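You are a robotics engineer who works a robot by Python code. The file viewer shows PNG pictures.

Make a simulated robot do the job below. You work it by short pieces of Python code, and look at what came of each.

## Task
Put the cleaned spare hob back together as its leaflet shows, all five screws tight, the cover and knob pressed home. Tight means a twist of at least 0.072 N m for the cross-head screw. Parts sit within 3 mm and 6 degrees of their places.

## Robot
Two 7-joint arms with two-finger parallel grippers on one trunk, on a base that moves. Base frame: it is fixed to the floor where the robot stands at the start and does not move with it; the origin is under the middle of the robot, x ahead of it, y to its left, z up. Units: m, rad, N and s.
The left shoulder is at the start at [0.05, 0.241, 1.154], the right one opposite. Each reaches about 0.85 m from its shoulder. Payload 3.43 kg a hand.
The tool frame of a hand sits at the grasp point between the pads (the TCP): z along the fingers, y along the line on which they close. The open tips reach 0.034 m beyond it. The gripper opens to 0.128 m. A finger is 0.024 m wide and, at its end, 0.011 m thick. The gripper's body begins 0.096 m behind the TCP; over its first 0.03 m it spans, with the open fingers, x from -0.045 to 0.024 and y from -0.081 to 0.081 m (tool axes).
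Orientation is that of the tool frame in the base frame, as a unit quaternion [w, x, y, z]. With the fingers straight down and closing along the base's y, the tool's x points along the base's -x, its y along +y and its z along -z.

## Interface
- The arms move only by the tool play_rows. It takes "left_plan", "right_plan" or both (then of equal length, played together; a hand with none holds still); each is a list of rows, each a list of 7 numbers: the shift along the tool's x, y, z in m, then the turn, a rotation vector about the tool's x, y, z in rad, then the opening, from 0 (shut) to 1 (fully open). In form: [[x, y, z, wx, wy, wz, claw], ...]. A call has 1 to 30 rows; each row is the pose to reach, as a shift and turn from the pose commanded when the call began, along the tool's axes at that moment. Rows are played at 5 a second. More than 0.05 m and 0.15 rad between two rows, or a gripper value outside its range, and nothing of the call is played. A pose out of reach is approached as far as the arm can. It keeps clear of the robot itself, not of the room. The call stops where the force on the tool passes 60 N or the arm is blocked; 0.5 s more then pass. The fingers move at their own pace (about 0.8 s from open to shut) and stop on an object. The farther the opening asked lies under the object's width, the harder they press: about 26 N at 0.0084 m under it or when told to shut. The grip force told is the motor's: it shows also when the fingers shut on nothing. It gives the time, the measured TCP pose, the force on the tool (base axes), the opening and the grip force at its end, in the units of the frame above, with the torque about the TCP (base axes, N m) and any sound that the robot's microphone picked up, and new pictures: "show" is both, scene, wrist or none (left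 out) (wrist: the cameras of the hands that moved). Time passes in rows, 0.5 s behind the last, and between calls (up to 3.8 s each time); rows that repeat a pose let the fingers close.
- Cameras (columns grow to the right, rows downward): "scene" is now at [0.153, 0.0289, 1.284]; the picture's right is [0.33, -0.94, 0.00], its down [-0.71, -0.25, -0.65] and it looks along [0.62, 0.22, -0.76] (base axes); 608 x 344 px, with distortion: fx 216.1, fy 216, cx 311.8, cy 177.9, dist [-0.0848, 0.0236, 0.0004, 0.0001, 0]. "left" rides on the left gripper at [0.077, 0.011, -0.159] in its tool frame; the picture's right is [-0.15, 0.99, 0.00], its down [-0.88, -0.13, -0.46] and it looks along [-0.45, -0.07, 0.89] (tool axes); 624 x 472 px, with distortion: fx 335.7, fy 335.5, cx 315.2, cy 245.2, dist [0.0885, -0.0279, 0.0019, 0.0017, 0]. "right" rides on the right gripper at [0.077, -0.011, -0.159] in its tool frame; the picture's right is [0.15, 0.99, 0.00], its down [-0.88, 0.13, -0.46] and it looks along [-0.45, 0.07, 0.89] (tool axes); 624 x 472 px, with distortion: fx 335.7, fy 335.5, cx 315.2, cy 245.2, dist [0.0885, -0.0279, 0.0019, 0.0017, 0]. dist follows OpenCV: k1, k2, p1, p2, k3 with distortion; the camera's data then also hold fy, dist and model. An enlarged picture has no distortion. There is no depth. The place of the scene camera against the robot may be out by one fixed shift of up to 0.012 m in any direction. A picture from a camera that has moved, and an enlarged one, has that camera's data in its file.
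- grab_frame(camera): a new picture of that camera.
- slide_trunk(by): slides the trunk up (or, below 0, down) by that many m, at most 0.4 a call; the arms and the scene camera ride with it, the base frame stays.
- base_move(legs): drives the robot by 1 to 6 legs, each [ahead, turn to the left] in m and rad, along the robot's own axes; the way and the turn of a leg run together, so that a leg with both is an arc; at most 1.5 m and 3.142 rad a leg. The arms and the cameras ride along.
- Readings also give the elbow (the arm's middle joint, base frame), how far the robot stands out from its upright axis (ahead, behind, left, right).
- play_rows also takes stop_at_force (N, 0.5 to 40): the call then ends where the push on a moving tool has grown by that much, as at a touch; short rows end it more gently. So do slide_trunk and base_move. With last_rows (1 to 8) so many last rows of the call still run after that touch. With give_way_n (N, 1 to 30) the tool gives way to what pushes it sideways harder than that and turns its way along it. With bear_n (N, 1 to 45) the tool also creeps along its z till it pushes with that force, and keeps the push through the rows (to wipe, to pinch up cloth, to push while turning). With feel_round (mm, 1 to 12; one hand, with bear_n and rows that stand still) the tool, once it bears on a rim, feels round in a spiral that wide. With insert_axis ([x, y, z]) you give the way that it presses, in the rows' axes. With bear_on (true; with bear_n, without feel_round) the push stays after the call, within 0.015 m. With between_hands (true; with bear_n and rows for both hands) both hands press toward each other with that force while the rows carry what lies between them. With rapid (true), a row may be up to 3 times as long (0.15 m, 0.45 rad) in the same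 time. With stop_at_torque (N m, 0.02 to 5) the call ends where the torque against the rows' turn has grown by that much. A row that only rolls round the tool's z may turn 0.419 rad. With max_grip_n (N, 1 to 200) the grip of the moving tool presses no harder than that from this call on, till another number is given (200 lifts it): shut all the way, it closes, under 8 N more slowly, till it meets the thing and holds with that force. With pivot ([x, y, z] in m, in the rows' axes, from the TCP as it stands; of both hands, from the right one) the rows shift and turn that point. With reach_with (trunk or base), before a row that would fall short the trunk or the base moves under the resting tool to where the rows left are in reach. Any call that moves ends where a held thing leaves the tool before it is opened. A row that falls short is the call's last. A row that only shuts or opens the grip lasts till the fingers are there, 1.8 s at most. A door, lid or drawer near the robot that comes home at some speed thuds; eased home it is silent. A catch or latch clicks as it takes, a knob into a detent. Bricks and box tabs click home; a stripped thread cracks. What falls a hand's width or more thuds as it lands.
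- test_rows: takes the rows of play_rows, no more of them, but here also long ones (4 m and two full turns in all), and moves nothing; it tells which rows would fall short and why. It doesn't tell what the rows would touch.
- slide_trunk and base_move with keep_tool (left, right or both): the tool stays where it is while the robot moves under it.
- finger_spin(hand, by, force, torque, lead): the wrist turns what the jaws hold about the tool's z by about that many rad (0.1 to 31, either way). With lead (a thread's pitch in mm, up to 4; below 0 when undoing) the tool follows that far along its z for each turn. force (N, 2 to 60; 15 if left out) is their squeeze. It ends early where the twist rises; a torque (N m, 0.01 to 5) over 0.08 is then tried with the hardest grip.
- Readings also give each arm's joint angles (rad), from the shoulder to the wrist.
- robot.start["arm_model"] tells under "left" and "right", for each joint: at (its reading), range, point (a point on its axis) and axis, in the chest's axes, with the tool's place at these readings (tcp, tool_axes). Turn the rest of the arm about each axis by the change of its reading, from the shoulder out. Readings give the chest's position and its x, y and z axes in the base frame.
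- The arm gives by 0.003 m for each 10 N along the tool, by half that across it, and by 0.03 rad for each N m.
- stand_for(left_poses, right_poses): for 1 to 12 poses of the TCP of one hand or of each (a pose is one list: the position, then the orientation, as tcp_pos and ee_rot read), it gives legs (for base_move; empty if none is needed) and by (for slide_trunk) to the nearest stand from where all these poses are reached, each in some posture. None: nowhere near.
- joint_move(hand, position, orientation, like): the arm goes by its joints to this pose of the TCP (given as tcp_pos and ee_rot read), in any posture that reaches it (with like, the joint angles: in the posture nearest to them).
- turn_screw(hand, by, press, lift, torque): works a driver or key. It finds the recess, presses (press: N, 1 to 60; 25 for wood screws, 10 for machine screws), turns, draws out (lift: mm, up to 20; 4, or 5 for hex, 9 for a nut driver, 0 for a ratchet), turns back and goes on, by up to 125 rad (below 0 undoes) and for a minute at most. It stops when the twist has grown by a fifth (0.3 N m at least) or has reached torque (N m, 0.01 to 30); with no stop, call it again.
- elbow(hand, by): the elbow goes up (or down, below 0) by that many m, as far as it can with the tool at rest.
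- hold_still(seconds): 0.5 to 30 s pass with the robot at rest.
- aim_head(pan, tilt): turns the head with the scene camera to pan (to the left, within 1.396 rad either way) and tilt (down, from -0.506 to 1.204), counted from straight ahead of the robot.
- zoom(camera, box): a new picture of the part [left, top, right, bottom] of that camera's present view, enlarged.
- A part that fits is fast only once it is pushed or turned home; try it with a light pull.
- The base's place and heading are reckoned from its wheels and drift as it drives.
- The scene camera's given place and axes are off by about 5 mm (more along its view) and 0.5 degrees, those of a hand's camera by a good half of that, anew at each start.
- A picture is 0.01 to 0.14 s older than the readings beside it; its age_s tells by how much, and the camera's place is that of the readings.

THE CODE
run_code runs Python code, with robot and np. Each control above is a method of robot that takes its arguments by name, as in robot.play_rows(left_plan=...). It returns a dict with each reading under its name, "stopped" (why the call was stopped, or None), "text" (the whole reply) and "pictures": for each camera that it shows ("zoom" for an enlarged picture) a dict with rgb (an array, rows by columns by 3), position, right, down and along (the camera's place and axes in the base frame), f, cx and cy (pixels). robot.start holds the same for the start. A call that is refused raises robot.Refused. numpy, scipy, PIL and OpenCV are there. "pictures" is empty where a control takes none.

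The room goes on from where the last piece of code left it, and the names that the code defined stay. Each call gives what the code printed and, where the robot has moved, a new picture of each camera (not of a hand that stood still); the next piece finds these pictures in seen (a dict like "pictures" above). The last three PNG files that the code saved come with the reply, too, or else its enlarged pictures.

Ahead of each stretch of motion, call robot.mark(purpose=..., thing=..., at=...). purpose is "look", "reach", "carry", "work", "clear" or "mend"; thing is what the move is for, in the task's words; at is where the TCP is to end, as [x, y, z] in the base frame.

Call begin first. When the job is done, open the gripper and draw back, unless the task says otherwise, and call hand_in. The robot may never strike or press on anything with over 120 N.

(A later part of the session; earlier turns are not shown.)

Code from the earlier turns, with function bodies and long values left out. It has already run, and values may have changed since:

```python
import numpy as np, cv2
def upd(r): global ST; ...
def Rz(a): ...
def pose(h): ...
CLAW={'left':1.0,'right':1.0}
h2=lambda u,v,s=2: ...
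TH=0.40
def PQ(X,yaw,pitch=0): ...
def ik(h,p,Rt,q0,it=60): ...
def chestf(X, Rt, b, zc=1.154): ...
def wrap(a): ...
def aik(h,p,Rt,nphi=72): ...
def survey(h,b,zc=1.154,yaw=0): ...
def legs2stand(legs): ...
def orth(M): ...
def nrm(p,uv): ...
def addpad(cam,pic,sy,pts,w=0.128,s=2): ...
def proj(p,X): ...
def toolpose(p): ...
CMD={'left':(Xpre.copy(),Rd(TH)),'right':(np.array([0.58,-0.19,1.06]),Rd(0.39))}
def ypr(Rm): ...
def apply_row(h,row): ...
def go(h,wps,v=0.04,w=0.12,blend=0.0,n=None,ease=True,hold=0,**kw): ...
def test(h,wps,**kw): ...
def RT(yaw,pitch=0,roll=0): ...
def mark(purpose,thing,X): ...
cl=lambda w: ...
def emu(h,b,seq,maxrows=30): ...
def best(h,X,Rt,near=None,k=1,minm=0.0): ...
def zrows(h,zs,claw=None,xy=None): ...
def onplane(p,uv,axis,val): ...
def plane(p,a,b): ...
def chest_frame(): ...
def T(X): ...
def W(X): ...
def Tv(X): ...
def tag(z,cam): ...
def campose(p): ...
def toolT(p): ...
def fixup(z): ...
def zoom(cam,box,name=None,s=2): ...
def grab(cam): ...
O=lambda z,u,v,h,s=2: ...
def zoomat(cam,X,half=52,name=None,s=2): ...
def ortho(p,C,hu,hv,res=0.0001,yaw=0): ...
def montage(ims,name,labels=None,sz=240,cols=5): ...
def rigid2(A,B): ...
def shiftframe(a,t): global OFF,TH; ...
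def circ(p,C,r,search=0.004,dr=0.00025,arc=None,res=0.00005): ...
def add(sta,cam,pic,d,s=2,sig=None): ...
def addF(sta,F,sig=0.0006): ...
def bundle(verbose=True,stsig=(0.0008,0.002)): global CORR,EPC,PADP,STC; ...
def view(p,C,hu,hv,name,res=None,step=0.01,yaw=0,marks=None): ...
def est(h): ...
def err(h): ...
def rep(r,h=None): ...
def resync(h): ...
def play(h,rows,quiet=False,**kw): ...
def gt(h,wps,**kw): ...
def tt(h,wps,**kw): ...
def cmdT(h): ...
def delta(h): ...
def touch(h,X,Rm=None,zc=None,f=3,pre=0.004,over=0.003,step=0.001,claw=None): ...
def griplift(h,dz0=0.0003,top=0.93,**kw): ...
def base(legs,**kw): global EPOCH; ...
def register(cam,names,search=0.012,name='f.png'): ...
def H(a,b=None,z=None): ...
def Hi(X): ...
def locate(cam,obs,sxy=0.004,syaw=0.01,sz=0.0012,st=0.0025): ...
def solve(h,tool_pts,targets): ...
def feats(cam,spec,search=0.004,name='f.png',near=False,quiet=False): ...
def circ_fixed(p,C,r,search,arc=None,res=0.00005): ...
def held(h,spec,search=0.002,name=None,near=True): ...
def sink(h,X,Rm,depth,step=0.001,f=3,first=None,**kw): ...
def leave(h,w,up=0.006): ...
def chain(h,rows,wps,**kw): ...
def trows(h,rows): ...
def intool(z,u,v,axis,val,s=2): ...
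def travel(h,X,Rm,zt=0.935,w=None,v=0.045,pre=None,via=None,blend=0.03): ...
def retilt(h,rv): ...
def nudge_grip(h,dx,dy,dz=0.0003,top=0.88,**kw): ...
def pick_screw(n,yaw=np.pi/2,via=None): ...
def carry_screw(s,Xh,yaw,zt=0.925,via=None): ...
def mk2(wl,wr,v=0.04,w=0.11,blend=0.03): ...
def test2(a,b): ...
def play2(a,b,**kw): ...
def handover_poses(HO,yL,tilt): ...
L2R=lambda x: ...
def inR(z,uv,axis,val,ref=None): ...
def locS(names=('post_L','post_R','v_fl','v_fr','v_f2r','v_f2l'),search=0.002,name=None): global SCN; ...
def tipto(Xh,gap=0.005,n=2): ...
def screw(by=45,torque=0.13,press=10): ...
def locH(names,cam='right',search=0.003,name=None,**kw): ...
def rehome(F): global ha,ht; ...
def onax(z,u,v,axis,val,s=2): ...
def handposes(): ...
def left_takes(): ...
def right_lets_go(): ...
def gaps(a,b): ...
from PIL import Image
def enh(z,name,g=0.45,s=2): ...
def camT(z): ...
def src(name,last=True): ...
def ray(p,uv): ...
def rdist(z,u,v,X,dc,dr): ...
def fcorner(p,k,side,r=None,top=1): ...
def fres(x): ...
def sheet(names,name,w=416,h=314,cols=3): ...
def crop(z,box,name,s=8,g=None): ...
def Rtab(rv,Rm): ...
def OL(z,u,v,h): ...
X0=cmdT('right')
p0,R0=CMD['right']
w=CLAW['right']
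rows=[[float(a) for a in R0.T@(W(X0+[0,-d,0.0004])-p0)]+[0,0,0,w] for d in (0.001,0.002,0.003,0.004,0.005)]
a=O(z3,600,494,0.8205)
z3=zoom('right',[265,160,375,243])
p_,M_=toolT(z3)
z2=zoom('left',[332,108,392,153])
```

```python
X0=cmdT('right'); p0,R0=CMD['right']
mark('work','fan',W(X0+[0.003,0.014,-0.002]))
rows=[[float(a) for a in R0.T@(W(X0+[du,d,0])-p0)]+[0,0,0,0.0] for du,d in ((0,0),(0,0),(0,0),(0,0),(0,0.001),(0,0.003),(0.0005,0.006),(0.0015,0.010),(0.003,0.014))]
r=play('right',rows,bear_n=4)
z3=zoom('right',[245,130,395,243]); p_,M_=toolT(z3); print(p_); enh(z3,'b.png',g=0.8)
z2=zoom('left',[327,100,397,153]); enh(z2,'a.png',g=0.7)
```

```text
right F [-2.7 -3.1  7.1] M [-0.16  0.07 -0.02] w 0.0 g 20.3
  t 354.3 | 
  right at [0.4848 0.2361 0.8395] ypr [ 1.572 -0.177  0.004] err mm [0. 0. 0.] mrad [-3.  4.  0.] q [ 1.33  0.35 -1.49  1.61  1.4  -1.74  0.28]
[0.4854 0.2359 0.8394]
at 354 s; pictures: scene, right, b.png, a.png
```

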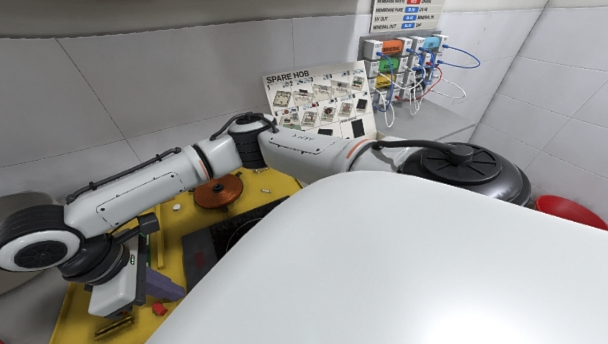

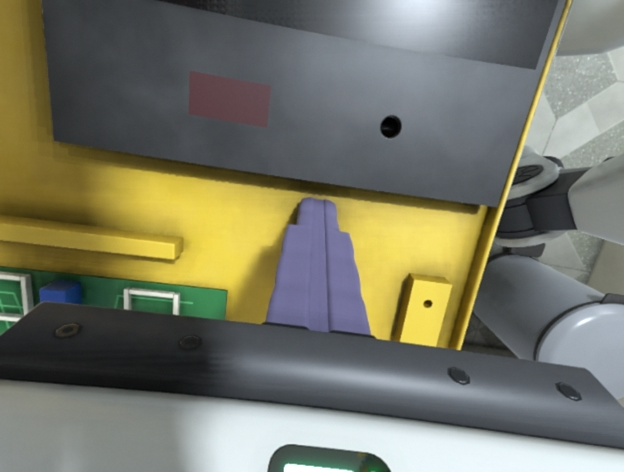

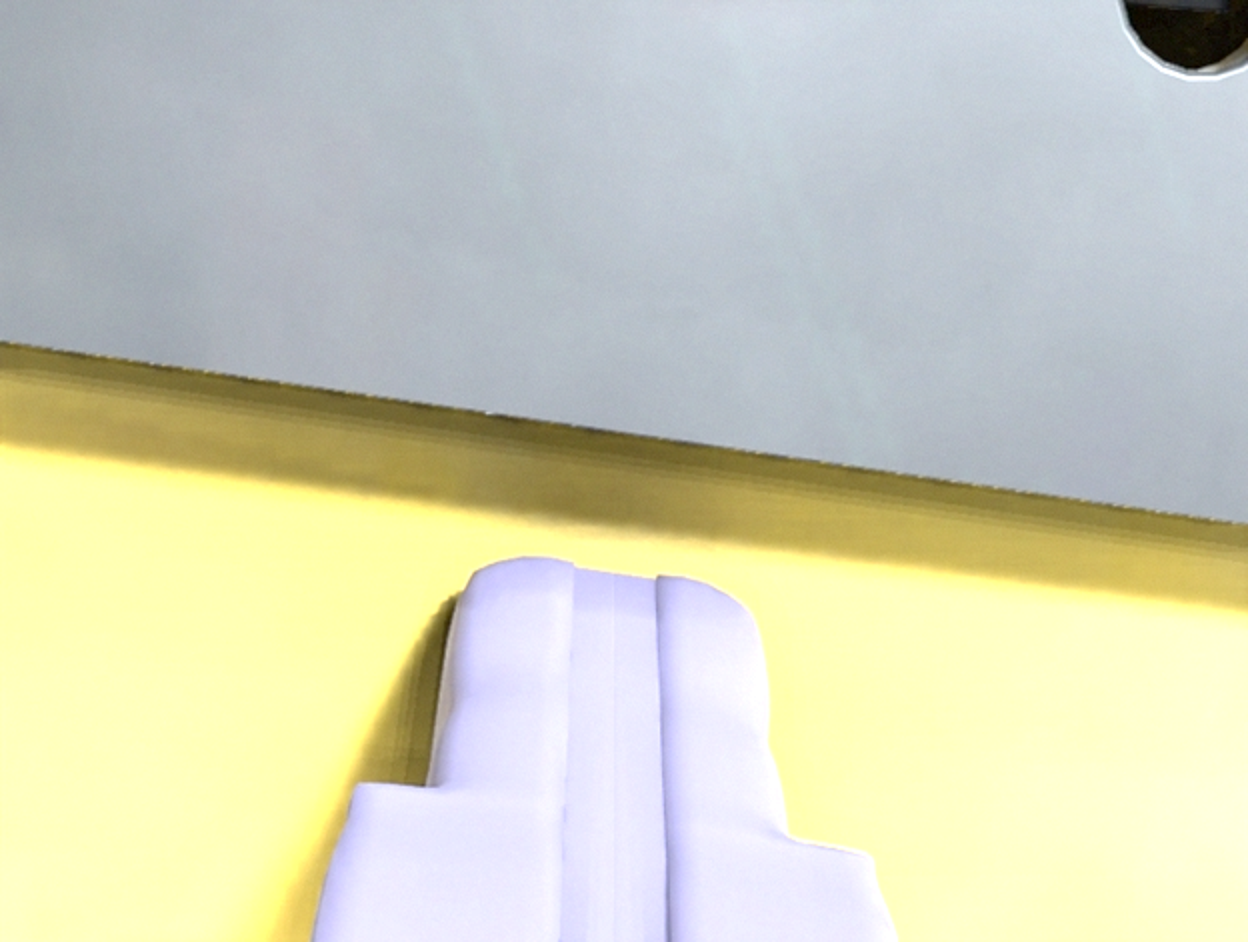

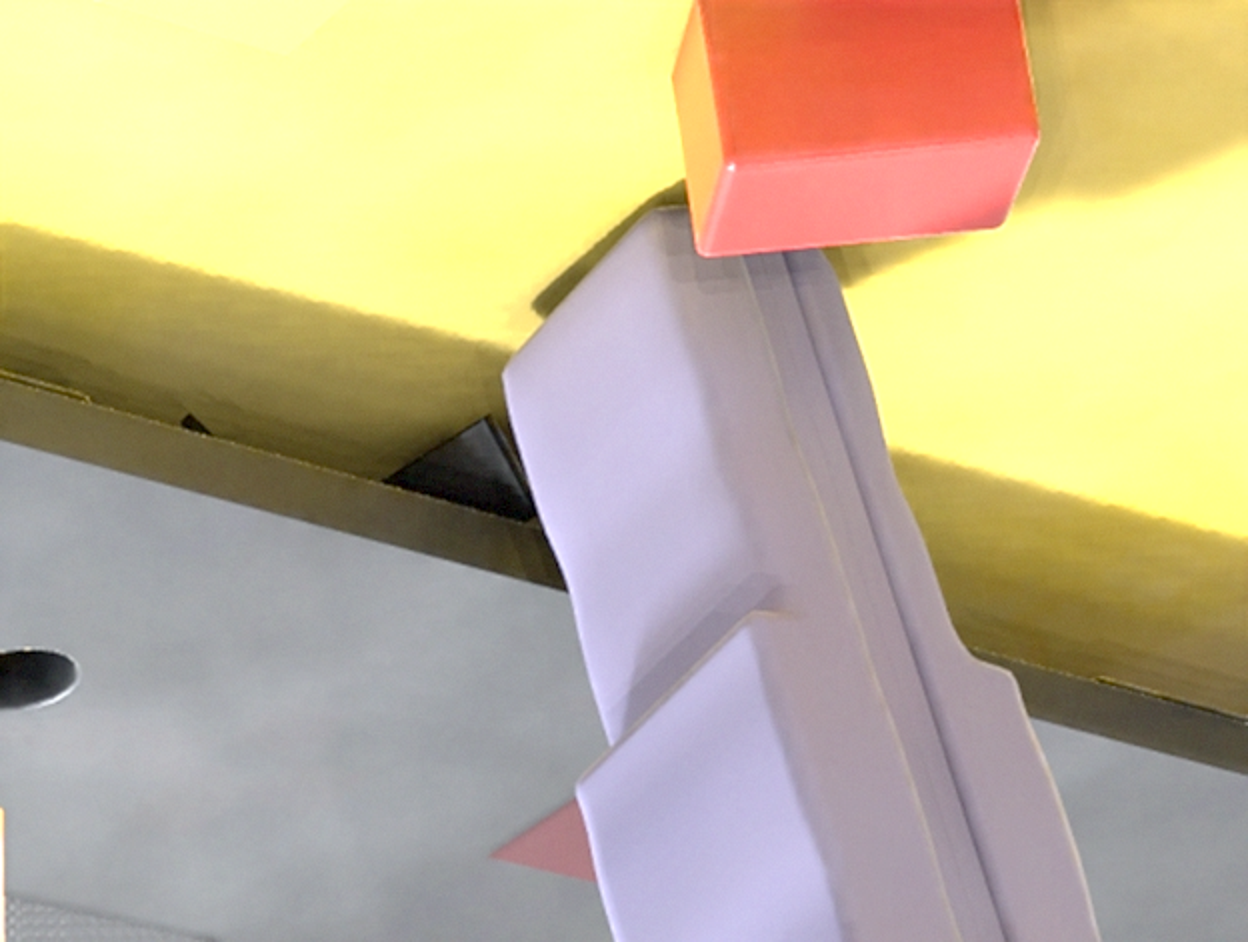

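```python
RLc=RT(0,-0.087); RRc=Rtab([np.radians(10),0,0],RT(np.pi/2))
XLh=np.array([0.503,0.244,0.885]); XRh=np.array([0.503,-0.126,0.872])
mark('reach','cover',W(XRh))
c=cmdT('right')
a,b=mk2([([0.40,0.32,0.96],RT(-0.25,0.2)),([0.495,0.255,0.92],RLc),(XLh,None)],
        [([c[0],c[1]-0.004,0.885],None),([0.503,-0.11,0.90],RRc,0.118),(XRh,None)],v=0.04,w=0.11)
print(gaps(a,b))
if test2(a,b): r=play2(a,b)
```

```text
[np.float64(0.235), np.float64(0.205), np.float64(0.202), np.float64(0.207), np.float64(0.218), np.float64(0.233), np.float64(0.253), np.float64(0.276), np.float64(0.301), np.float64(0.317), np.float64(0.331), np.float64(0.343), np.float64(0.356), np.float64(0.364), np.float64(0.365)]
15 rows: every row is in reach
left F [-0.2 -0.4 -1. ] M [-0.02 -0.05  0.03] w 0.0326 g 26.2
right F [-0.1  0.1 -0.3] M [ 0.03 -0.03  0.01] w 0.1182 g 0.1
  t 357.8 | 
  left at [0.5025 0.2429 0.8854] ypr [-0.   -0.09 -0.  ] err mm [-0.5 -1.1  0.4] mrad [-0.  3. -0.] q [ 1.58 -0.15 -1.67  1.11  1.68 -1.55  0.65]
  right at [ 0.5034 -0.1255  0.87  ] ypr [1.576 0.176 0.002] err mm [ 0.4  0.5 -2. ] mrad [2. 2. 5.] q [ 1.3   2.   -1.56  2.41  1.57 -1.18 -0.58]
at 358 s; pictures: scene, right, left
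```

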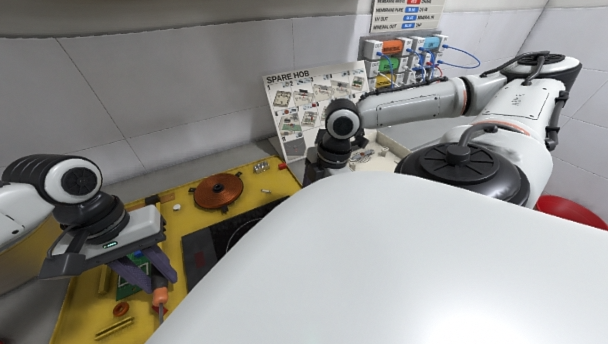

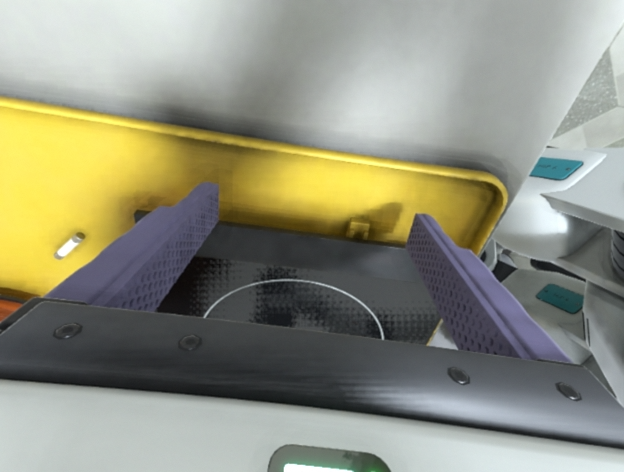

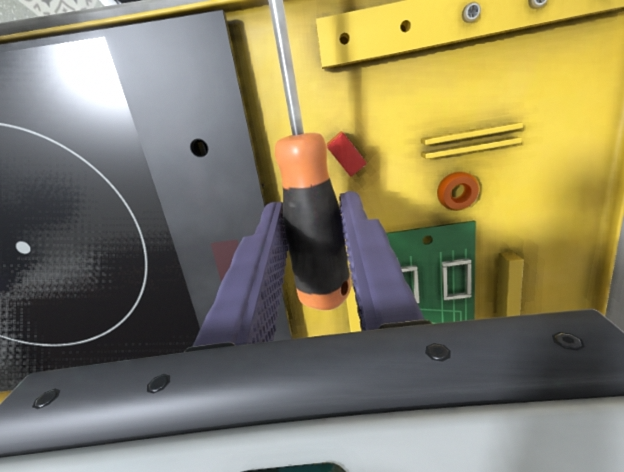

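```python
zr1=zoom('right',[300,185,440,290],'a.png')
zl1=zoom('left',[170,0,400,174],'b.png')
zs1=zoom('scene',[95,240,225,340],'c.png')
zr0=grab('right'); zl0=grab('left')
```

```text
at 358 s; pictures: a.png, b.png, c.png
```

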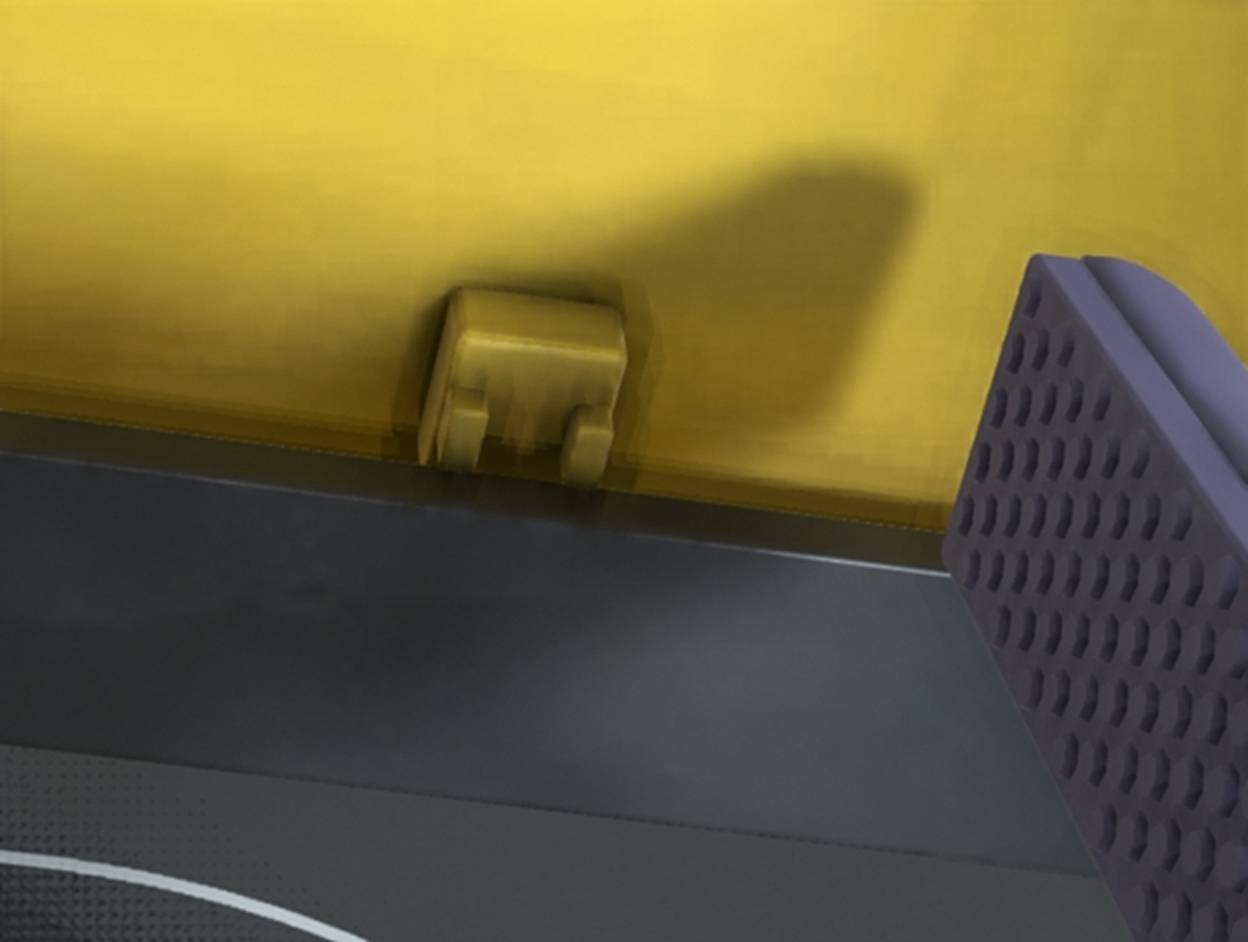

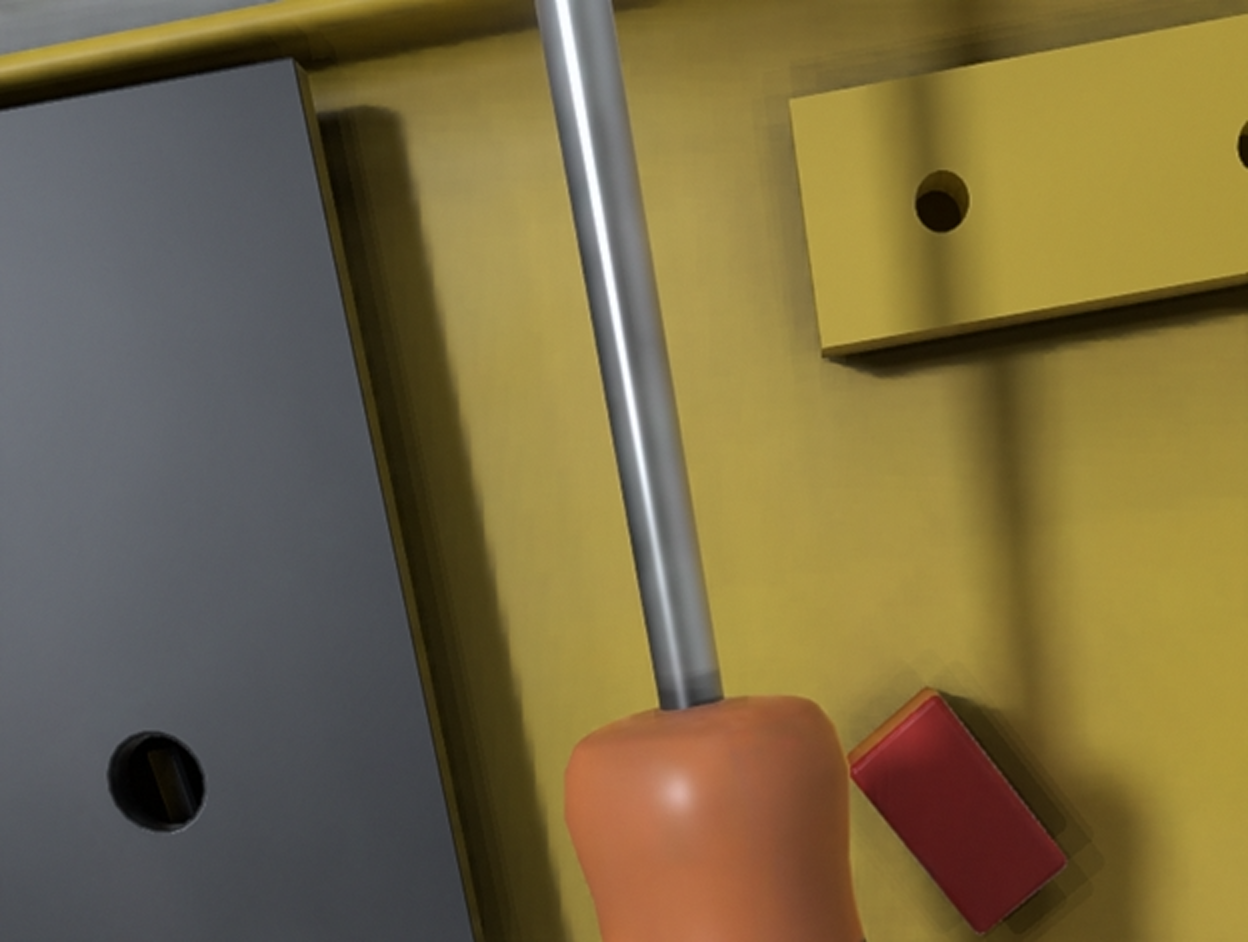

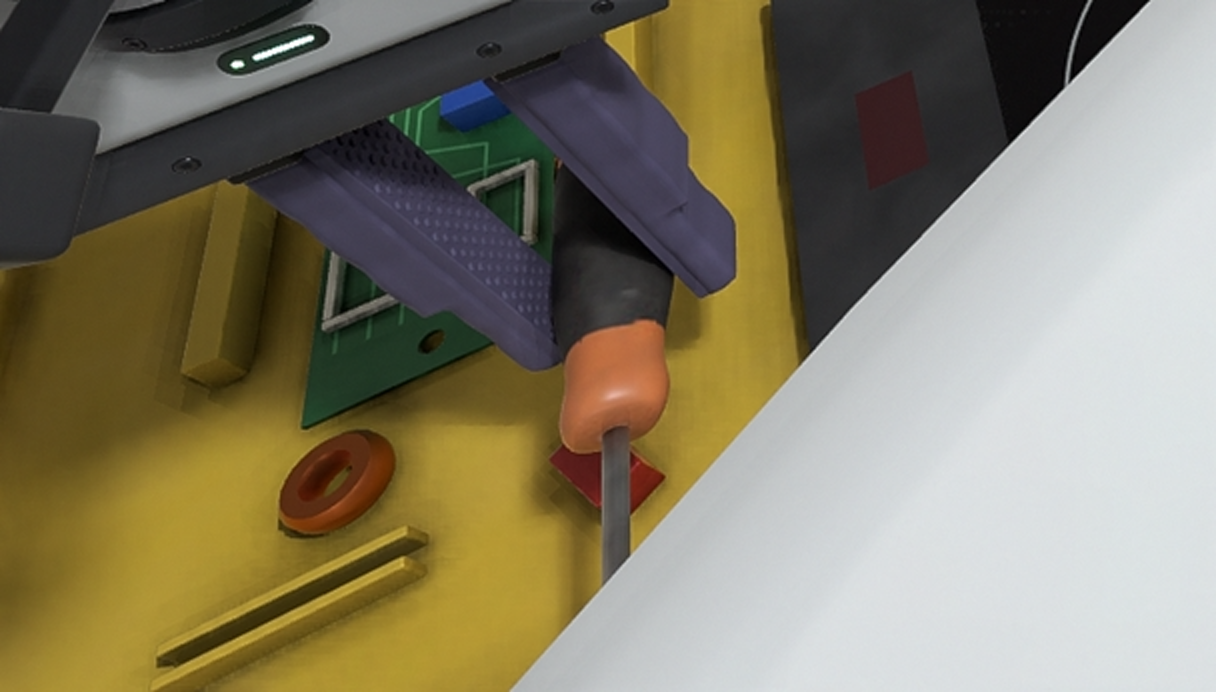

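```python
def onv(z,u,v,val,s=2):
    o,d=ray(z,h2(u,v,s)); return o+d*(val-o[1])/d[1]
for val in (-0.094,-0.095):
    print(val,'top',onv(zr1,0,452,val),onv(zr1,950,574,val),'bot',onv(zr1,0,412,val),onv(zr1,940,532,val),'post',onv(zr1,462,470,val),onv(zr1,585,485,val), 'far corner',onv(zr0,135,211,val,1))
print('L corner',O(zl1,294,59,0.8185),O(zl1,470,940,0.8203),'hole',O(zl1,157,782,0.8198),'rack',O(zl1,942,202,0.8155),'capA',O(zl1,852,772,0.8215),O(zl1,985,932,0.8215))
print(delta('left'),delta('right'))
print('driver', intool(zl1,690,705,1,0.0)*1000,intool(zl1,576,0,1,0.0)*1000)
print('rim R',O(zr0,300,146,0.815,1),O(zr0,100,116,0.815,1),O(zr0,450,168,0.815,1))
Image.new('RGB',(8,8)).save('x.png')
```

```text
-0.094 top [ 0.5115 -0.094   0.8222] [ 0.4346 -0.094   0.8205] bot [ 0.5118 -0.094   0.8168] [ 0.4343 -0.094   0.8148] post [ 0.4743 -0.094   0.8157] [ 0.4641 -0.094   0.8153] far corner [ 0.6228 -0.094   0.8211]
-0.095 top [ 0.5115 -0.095   0.8236] [ 0.4351 -0.095   0.8219] bot [ 0.5119 -0.095   0.8182] [ 0.4349 -0.095   0.8162] post [ 0.4746 -0.095   0.8171] [ 0.4644 -0.095   0.8168] far corner [ 0.6221 -0.095   0.8225]
L corner [0.3834 0.2087 0.8185] [0.4772 0.2075 0.8203] hole [0.453  0.174  0.8198] rack [0.4065 0.2752 0.8155] capA [0.4642 0.2571 0.8215] [0.4854 0.2706 0.8215]
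(array([-0.0002, -0.0008,  0.0008]), np.float64(-0.002487997886149015)) (array([ 0.0006, -0.    , -0.0016]), np.float64(0.005543933866169137))
driver [51.4355  0.     13.6872] [104.3367   0.      18.1156]
rim R [ 0.5192 -0.1548  0.815 ] [ 0.6344 -0.1523  0.815 ] [ 0.4259 -0.1554  0.815 ]
at 358 s; pictures: x.png
```

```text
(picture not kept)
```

```python
XL=np.array([0.503,0.2382,0.8478]); XR=np.array([0.503,-0.1145,0.8425])
mark('reach','cover',W(XR))
a,b=mk2([([0.503,0.2388,0.865],None),(XL,None)],[([0.503,-0.117,0.856],None),(XR,None)],v=0.008,blend=0.008)
if test2(a,b): r=play2(a,b,stop_at_force=5)
zr1=zoom('right',[190,150,450,346],'a.png')
zl1=zoom('left',[200,110,400,261],'b.png')
zs1=zoom('scene',[125,250,225,326],'c.png')
```

```text
6 rows: every row is in reach
left F [-0.6 -0.2 -0.6] M [ 0.01 -0.03 -0.03] w 0.0326 g 26.0
right F [-0.4  0.8 -0.2] M [0.02 0.02 0.  ] w 0.1182 g 0.1
  t 359.9 | 
  left at [0.5015 0.2374 0.8493] ypr [-0.001 -0.09  -0.   ] err mm [-1.5 -0.8  1.5] mrad [-0.  3. -1.] q [ 1.51 -0.17 -1.71  1.09  1.63 -1.5   0.65]
  right at [ 0.5022 -0.1136  0.8411] ypr [1.574 0.174 0.002] err mm [-0.8  0.9 -1.4] mrad [-0.  2.  4.] q [ 1.24  1.92 -1.63  2.4   1.46 -1.09 -0.5 ]
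at 360 s; pictures: scene, right, left, a.png, b.png, c.png
```

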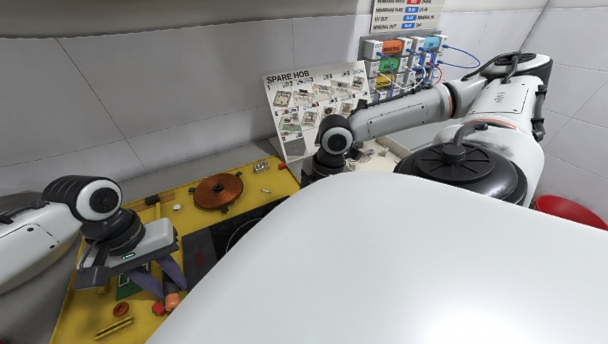

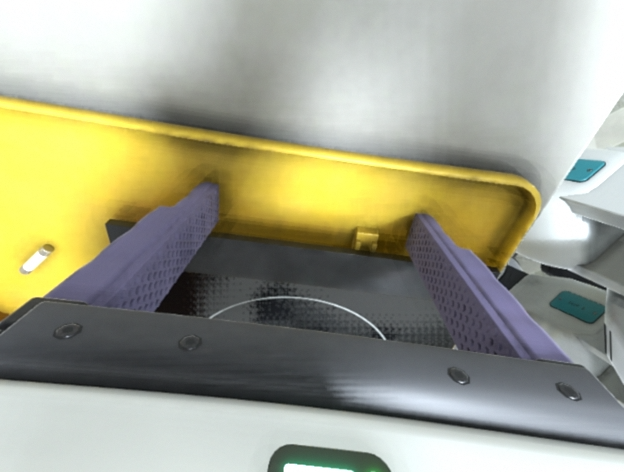

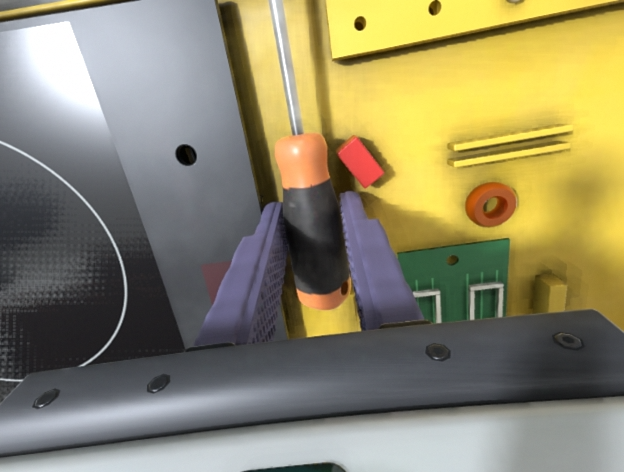

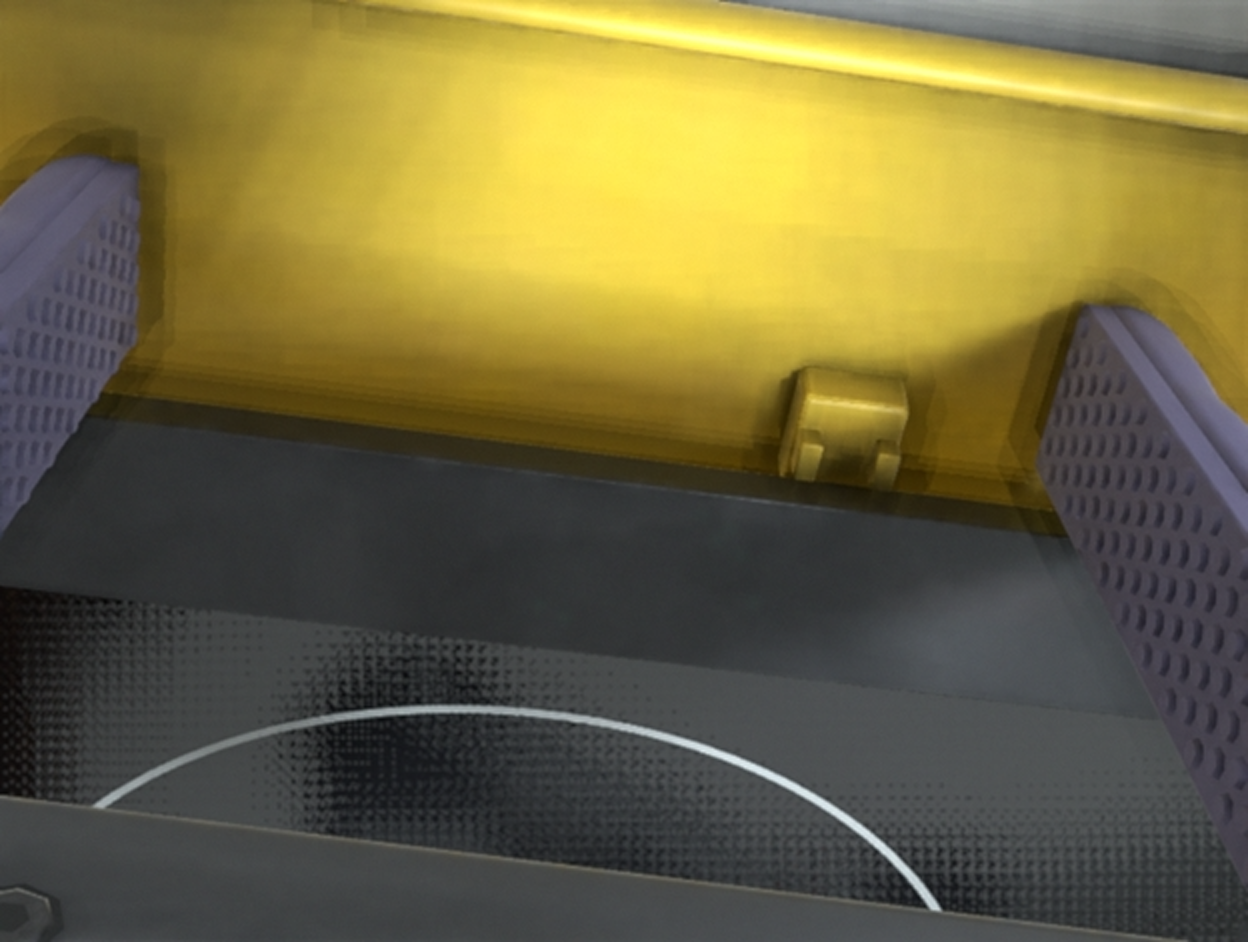

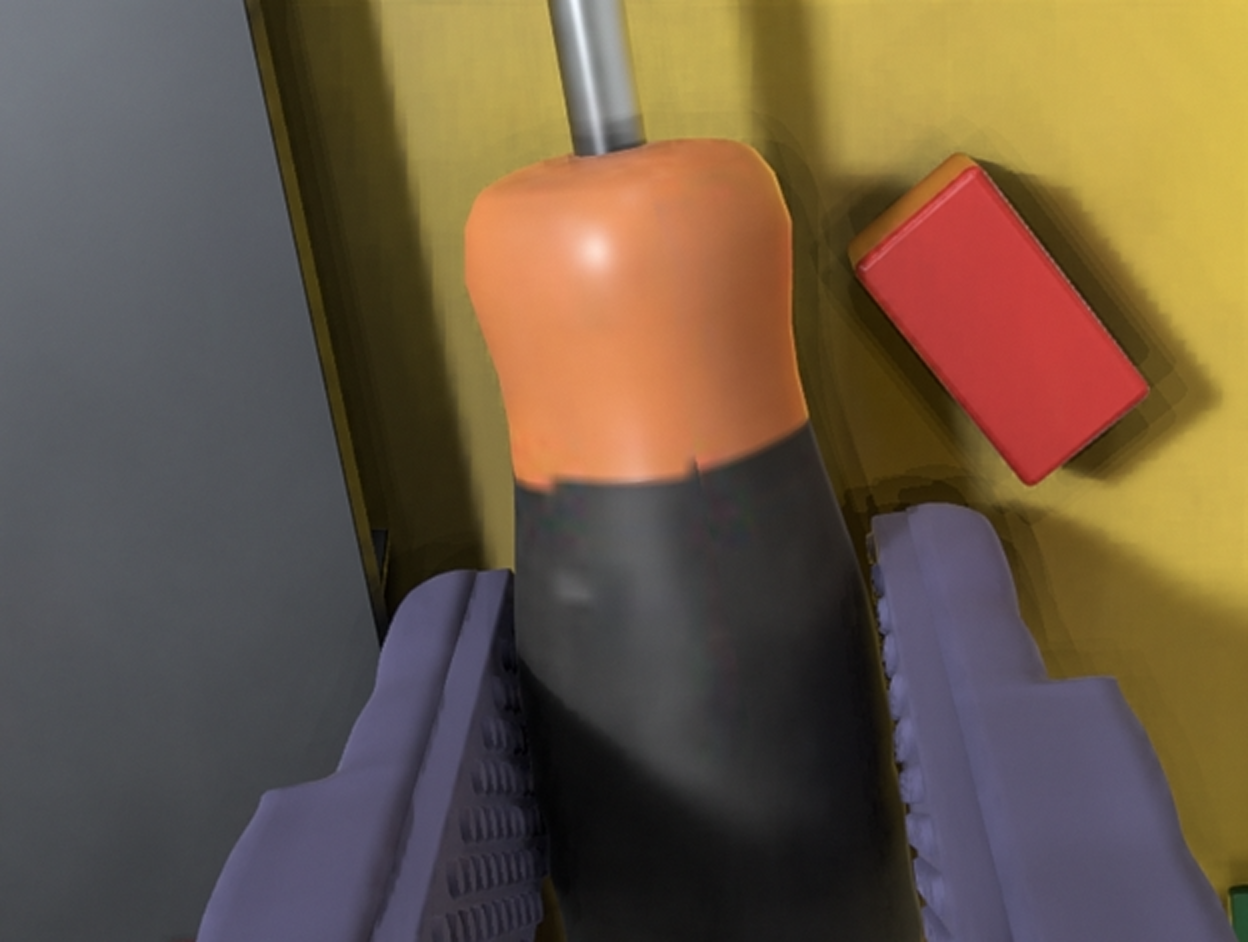

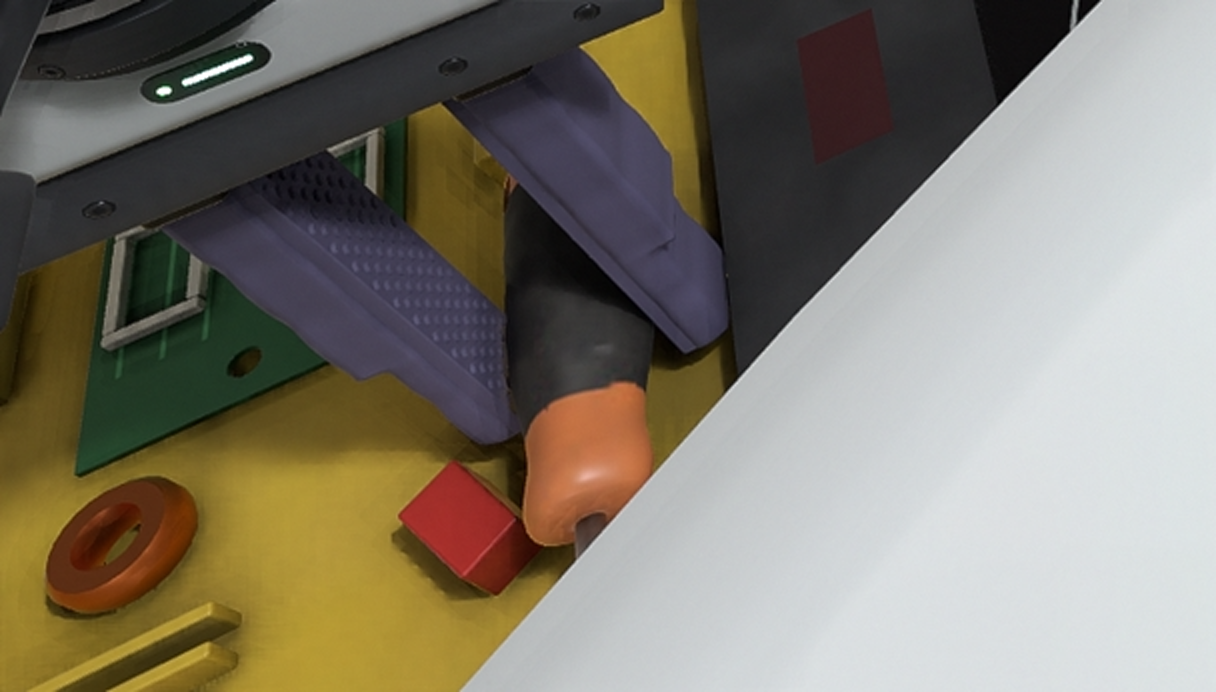

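```python
def shiftrows(h,ds,claw=None):
    p0,R0=CMD[h]; return [[float(a) for a in R0.T@(Rz(TH)@np.array(d,float))]+[0,0,0,CLAW[h] if claw is None else claw] for d in ds]
def pivotR(X): return [float(a) for a in CMD['right'][1].T@(W(X)-CMD['right'][0])]
def both(a,b,**kw):
    r=upd(robot.play_rows(left_plan=a,right_plan=b,**kw)); apply_row('left',a[-1]); apply_row('right',b[-1]); rep(r)
    for h in CMD:
        if r['stopped']: CMD[h]=est(h)
        else: CMD[h]=(est(h)[0],CMD[h][1])
        err(h)
    return r
zs=[0,0,0,0,0.002,0.006,0.012,0.017]
a=shiftrows('left',[[0,0,z-0.0025] for z in zs]); b=shiftrows('right',[[0,0,z] for z in zs])
mark('carry','cover',W(cmdT('right')+[0,-0.07,0.003]))
r=both(a,b,bear_n=12,between_hands=True,pivot=pivotR([0.503,0.056,0.819]))
print(r['text'])
zr1=zoom('right',[190,150,450,346],'a.png')
zl1=zoom('left',[170,110,370,261],'b.png')
```

```text
left F [ 0.  11.7 -3.5] M [ 0.41 -0.03 -0.08] w 0.0325 g 26.1
right F [  0.2 -11.6  -3.4] M [-0.39 -0.01  0.09] w 0.1182 g 0.0
  t 361.9 | 
  left at [0.5008 0.2352 0.8614] ypr [ 0.006 -0.094  0.024] err mm [0. 0. 0.] mrad [24.  7.  4.] q [ 1.53 -0.18 -1.69  1.08  1.63 -1.54  0.67]
  right at [ 0.5037 -0.1083  0.8566] ypr [1.572 0.154 0.002] err mm [0. 0. 0.] mrad [-21.   2.   1.] q [ 1.26  1.9  -1.57  2.41  1.49 -1.17 -0.46]
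t: 361.9
left_tcp_pos: [0.3648, 0.4159, 0.8601]
left_ee_rot: [-0.048, -0.208, 0.977, 0.002]
left_ft_force: [-4.7, 10.7, -3.5]
left_moment: [0.39, 0.14, -0.08]
left_gripper_width: 0.0325
left_grasp_force: 26.1
left_joint angles: [1.529, -0.185, -1.693, 1.084, 1.627, -1.538, 0.674]
left_elbow: [0.0939, 0.4759, 1.1308]
right_tcp_pos: [0.5057, 0.1032, 0.857]
right_ee_rot: [-0.041, 0.835, -0.544, -0.065]
right_ft_force: [4.9, -10.5, -3.4]
right_moment: [-0.35, -0.17, 0.09]
right_gripper_width: 0.1182
right_grasp_force: 0.0
right_joint angles: [1.26, 1.901, -1.566, 2.414, 1.491, -1.166, -0.461]
right_elbow: [0.4955, -0.2187, 1.1687]
left joints allow a turn about the tool's z of: [3.665, -2.269]
right joints allow a turn about the tool's z of: [3.316, -2.443]
trunk travel left (down, up): [-0.317, 0.084]
robot x, y, heading: [0.0498, 0.0916, 1.018]
stands out: [0.508, 0.28, 0.3, 0.601]
chest position: [0.0487, 0.0908, 1.1457]
chest axes: [[0.5265, 0.8502, -0.0002], [-0.8502, 0.5265, 0.0002], [0.0003, 0.0001, 1.0]]
head pan, tilt: [-1.098, 0.752]
at 362 s; pictures: scene, right, left, a.png, b.png
```

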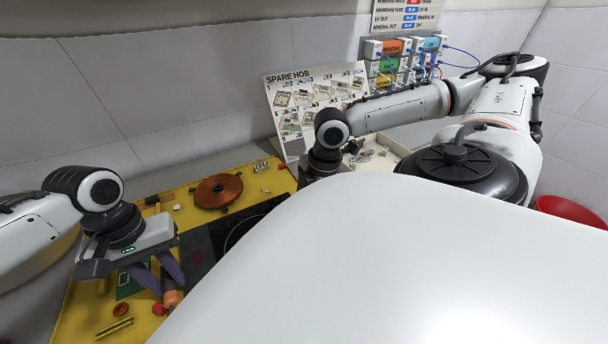

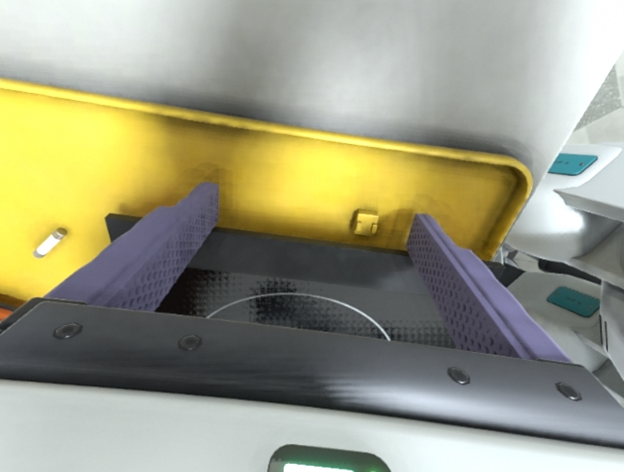

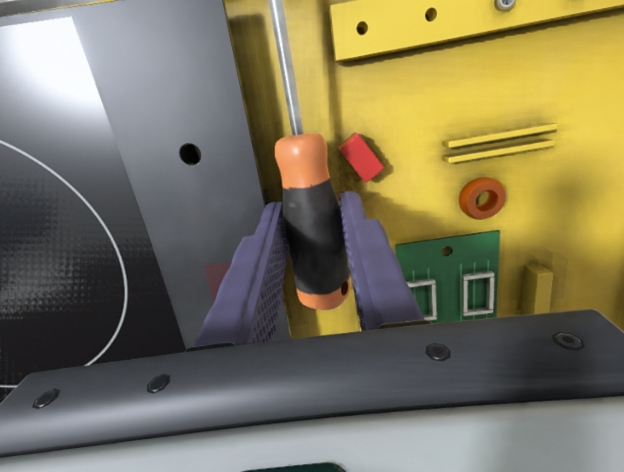

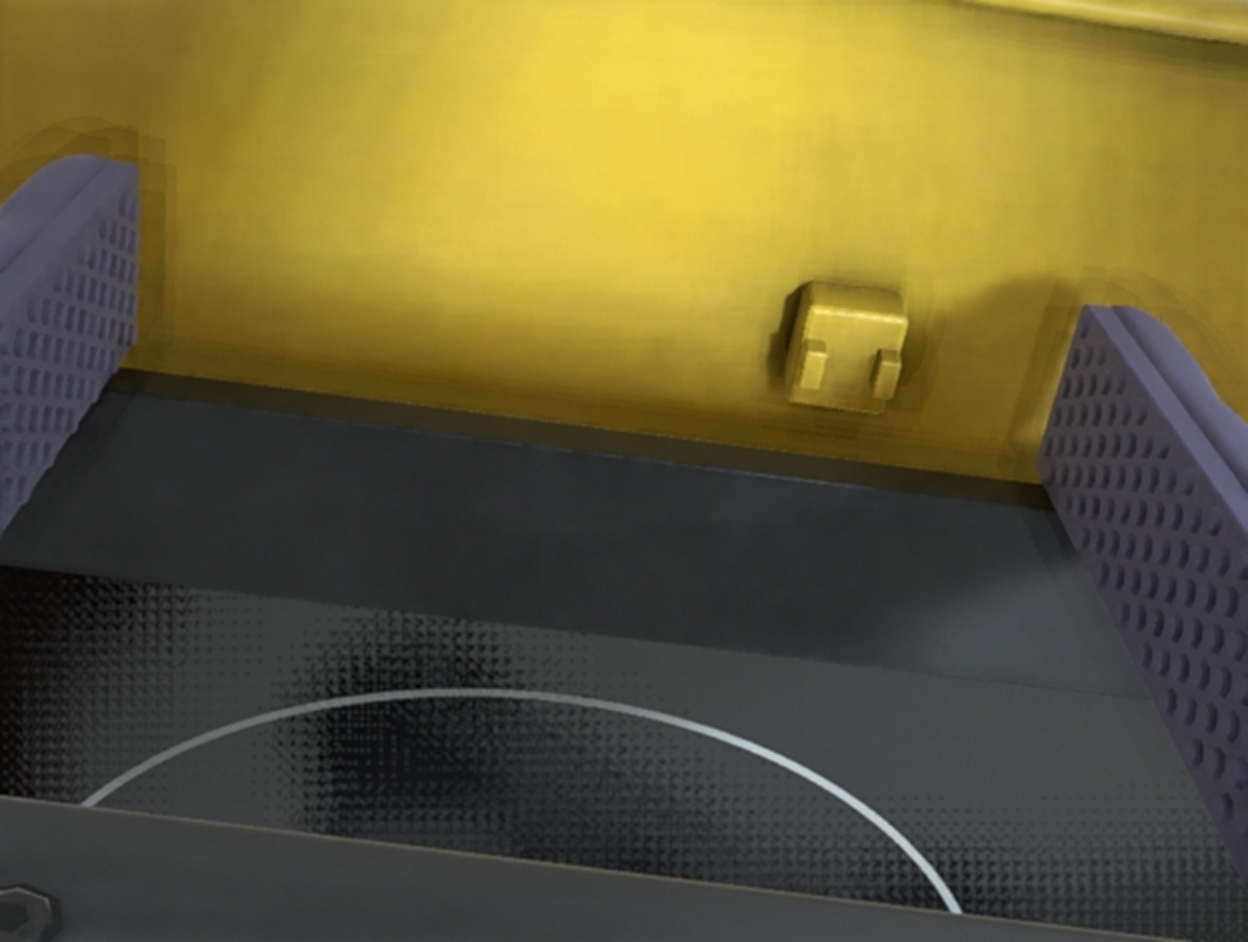

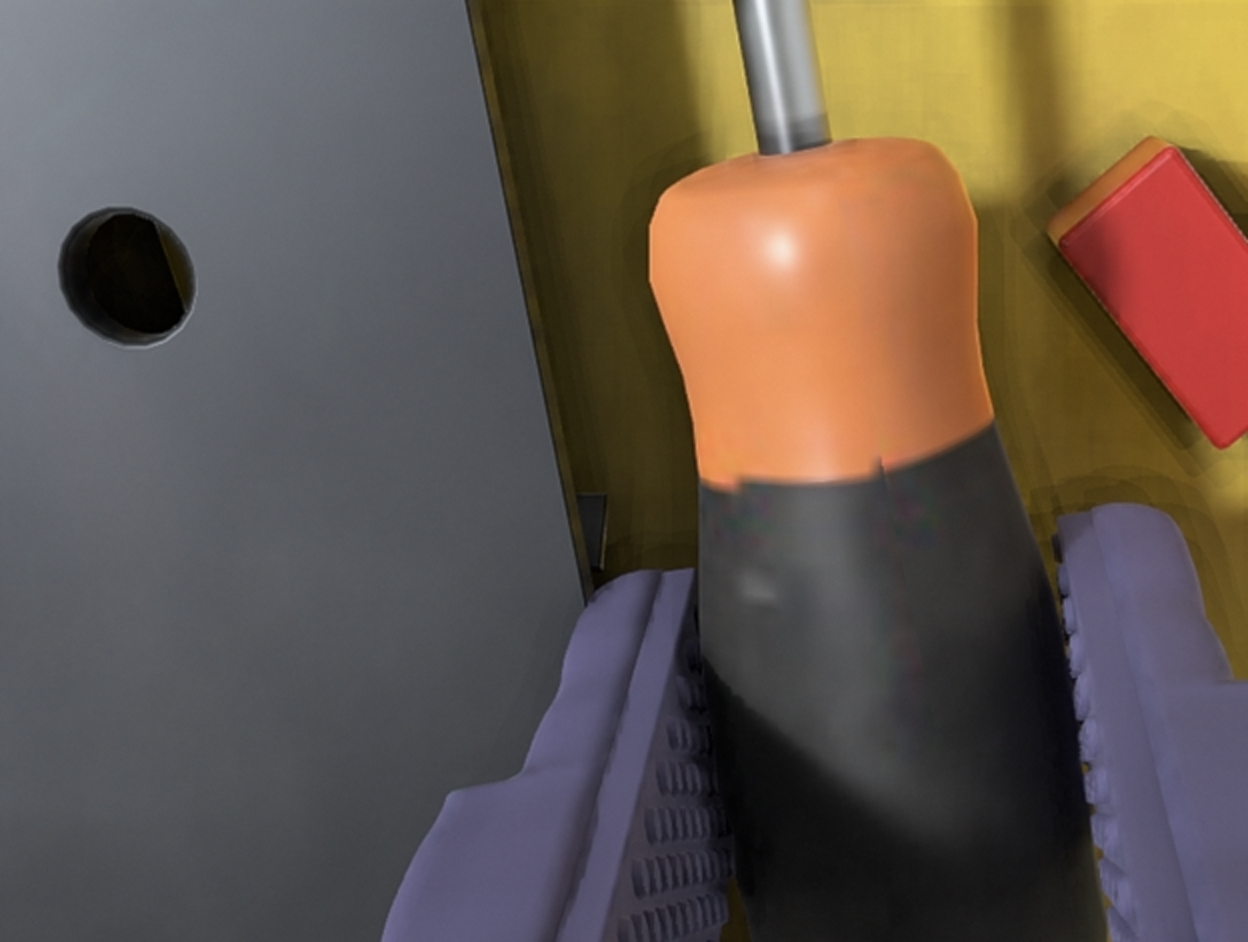

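```python
ds=[[0,-0.005,0.001],[0,-0.018,0.002],[0,-0.036,0.002],[0,-0.054,0.002],[0,-0.067,0.001],[0,-0.072,-0.003],[0,-0.072,-0.007],[0,-0.072,-0.010],[0,-0.072,-0.012]]
r=both(shiftrows('left',ds),shiftrows('right',ds),bear_n=12,between_hands=True,pivot=pivotR([0.503,0.056,0.834]))
zl1=zoom('left',[170,110,430,306],'b.png')
```

```text
left F [ 0.9 -0.3 -1.4] M [ 0.01 -0.06 -0.03] w 0.0326 g 26.5
right F [ 0.3 -0.7  0.8] M [-0.01  0.02 -0.03] w 0.1182 g 0.1
  t 364.0 | the left upper arm leant on something, up to 58 N / hardest press of base, trunk or arm so far: 56 N / stops so far: 1 / stopped in row 8 (left hand): the arm was blocked (upper arm on the robot's body); the commanded pose is now the measured one
  left at [0.5029 0.1653 0.8577] ypr [ 0.007 -0.089  0.01 ] err mm [0. 0. 0.] mrad [0. 0. 0.] q [ 1.5  -0.35 -1.68  0.99  1.61 -1.54  0.74]
  right at [ 0.5051 -0.1798  0.8528] ypr [1.572 0.168 0.001] err mm [0. 0. 0.] mrad [0. 0. 0.] q [ 1.23  2.12 -1.62  2.33  1.6  -1.08 -0.8 ]
at 364 s; hardest press of base, trunk or arm so far: 56 N; pictures: scene, right, left, b.png
```

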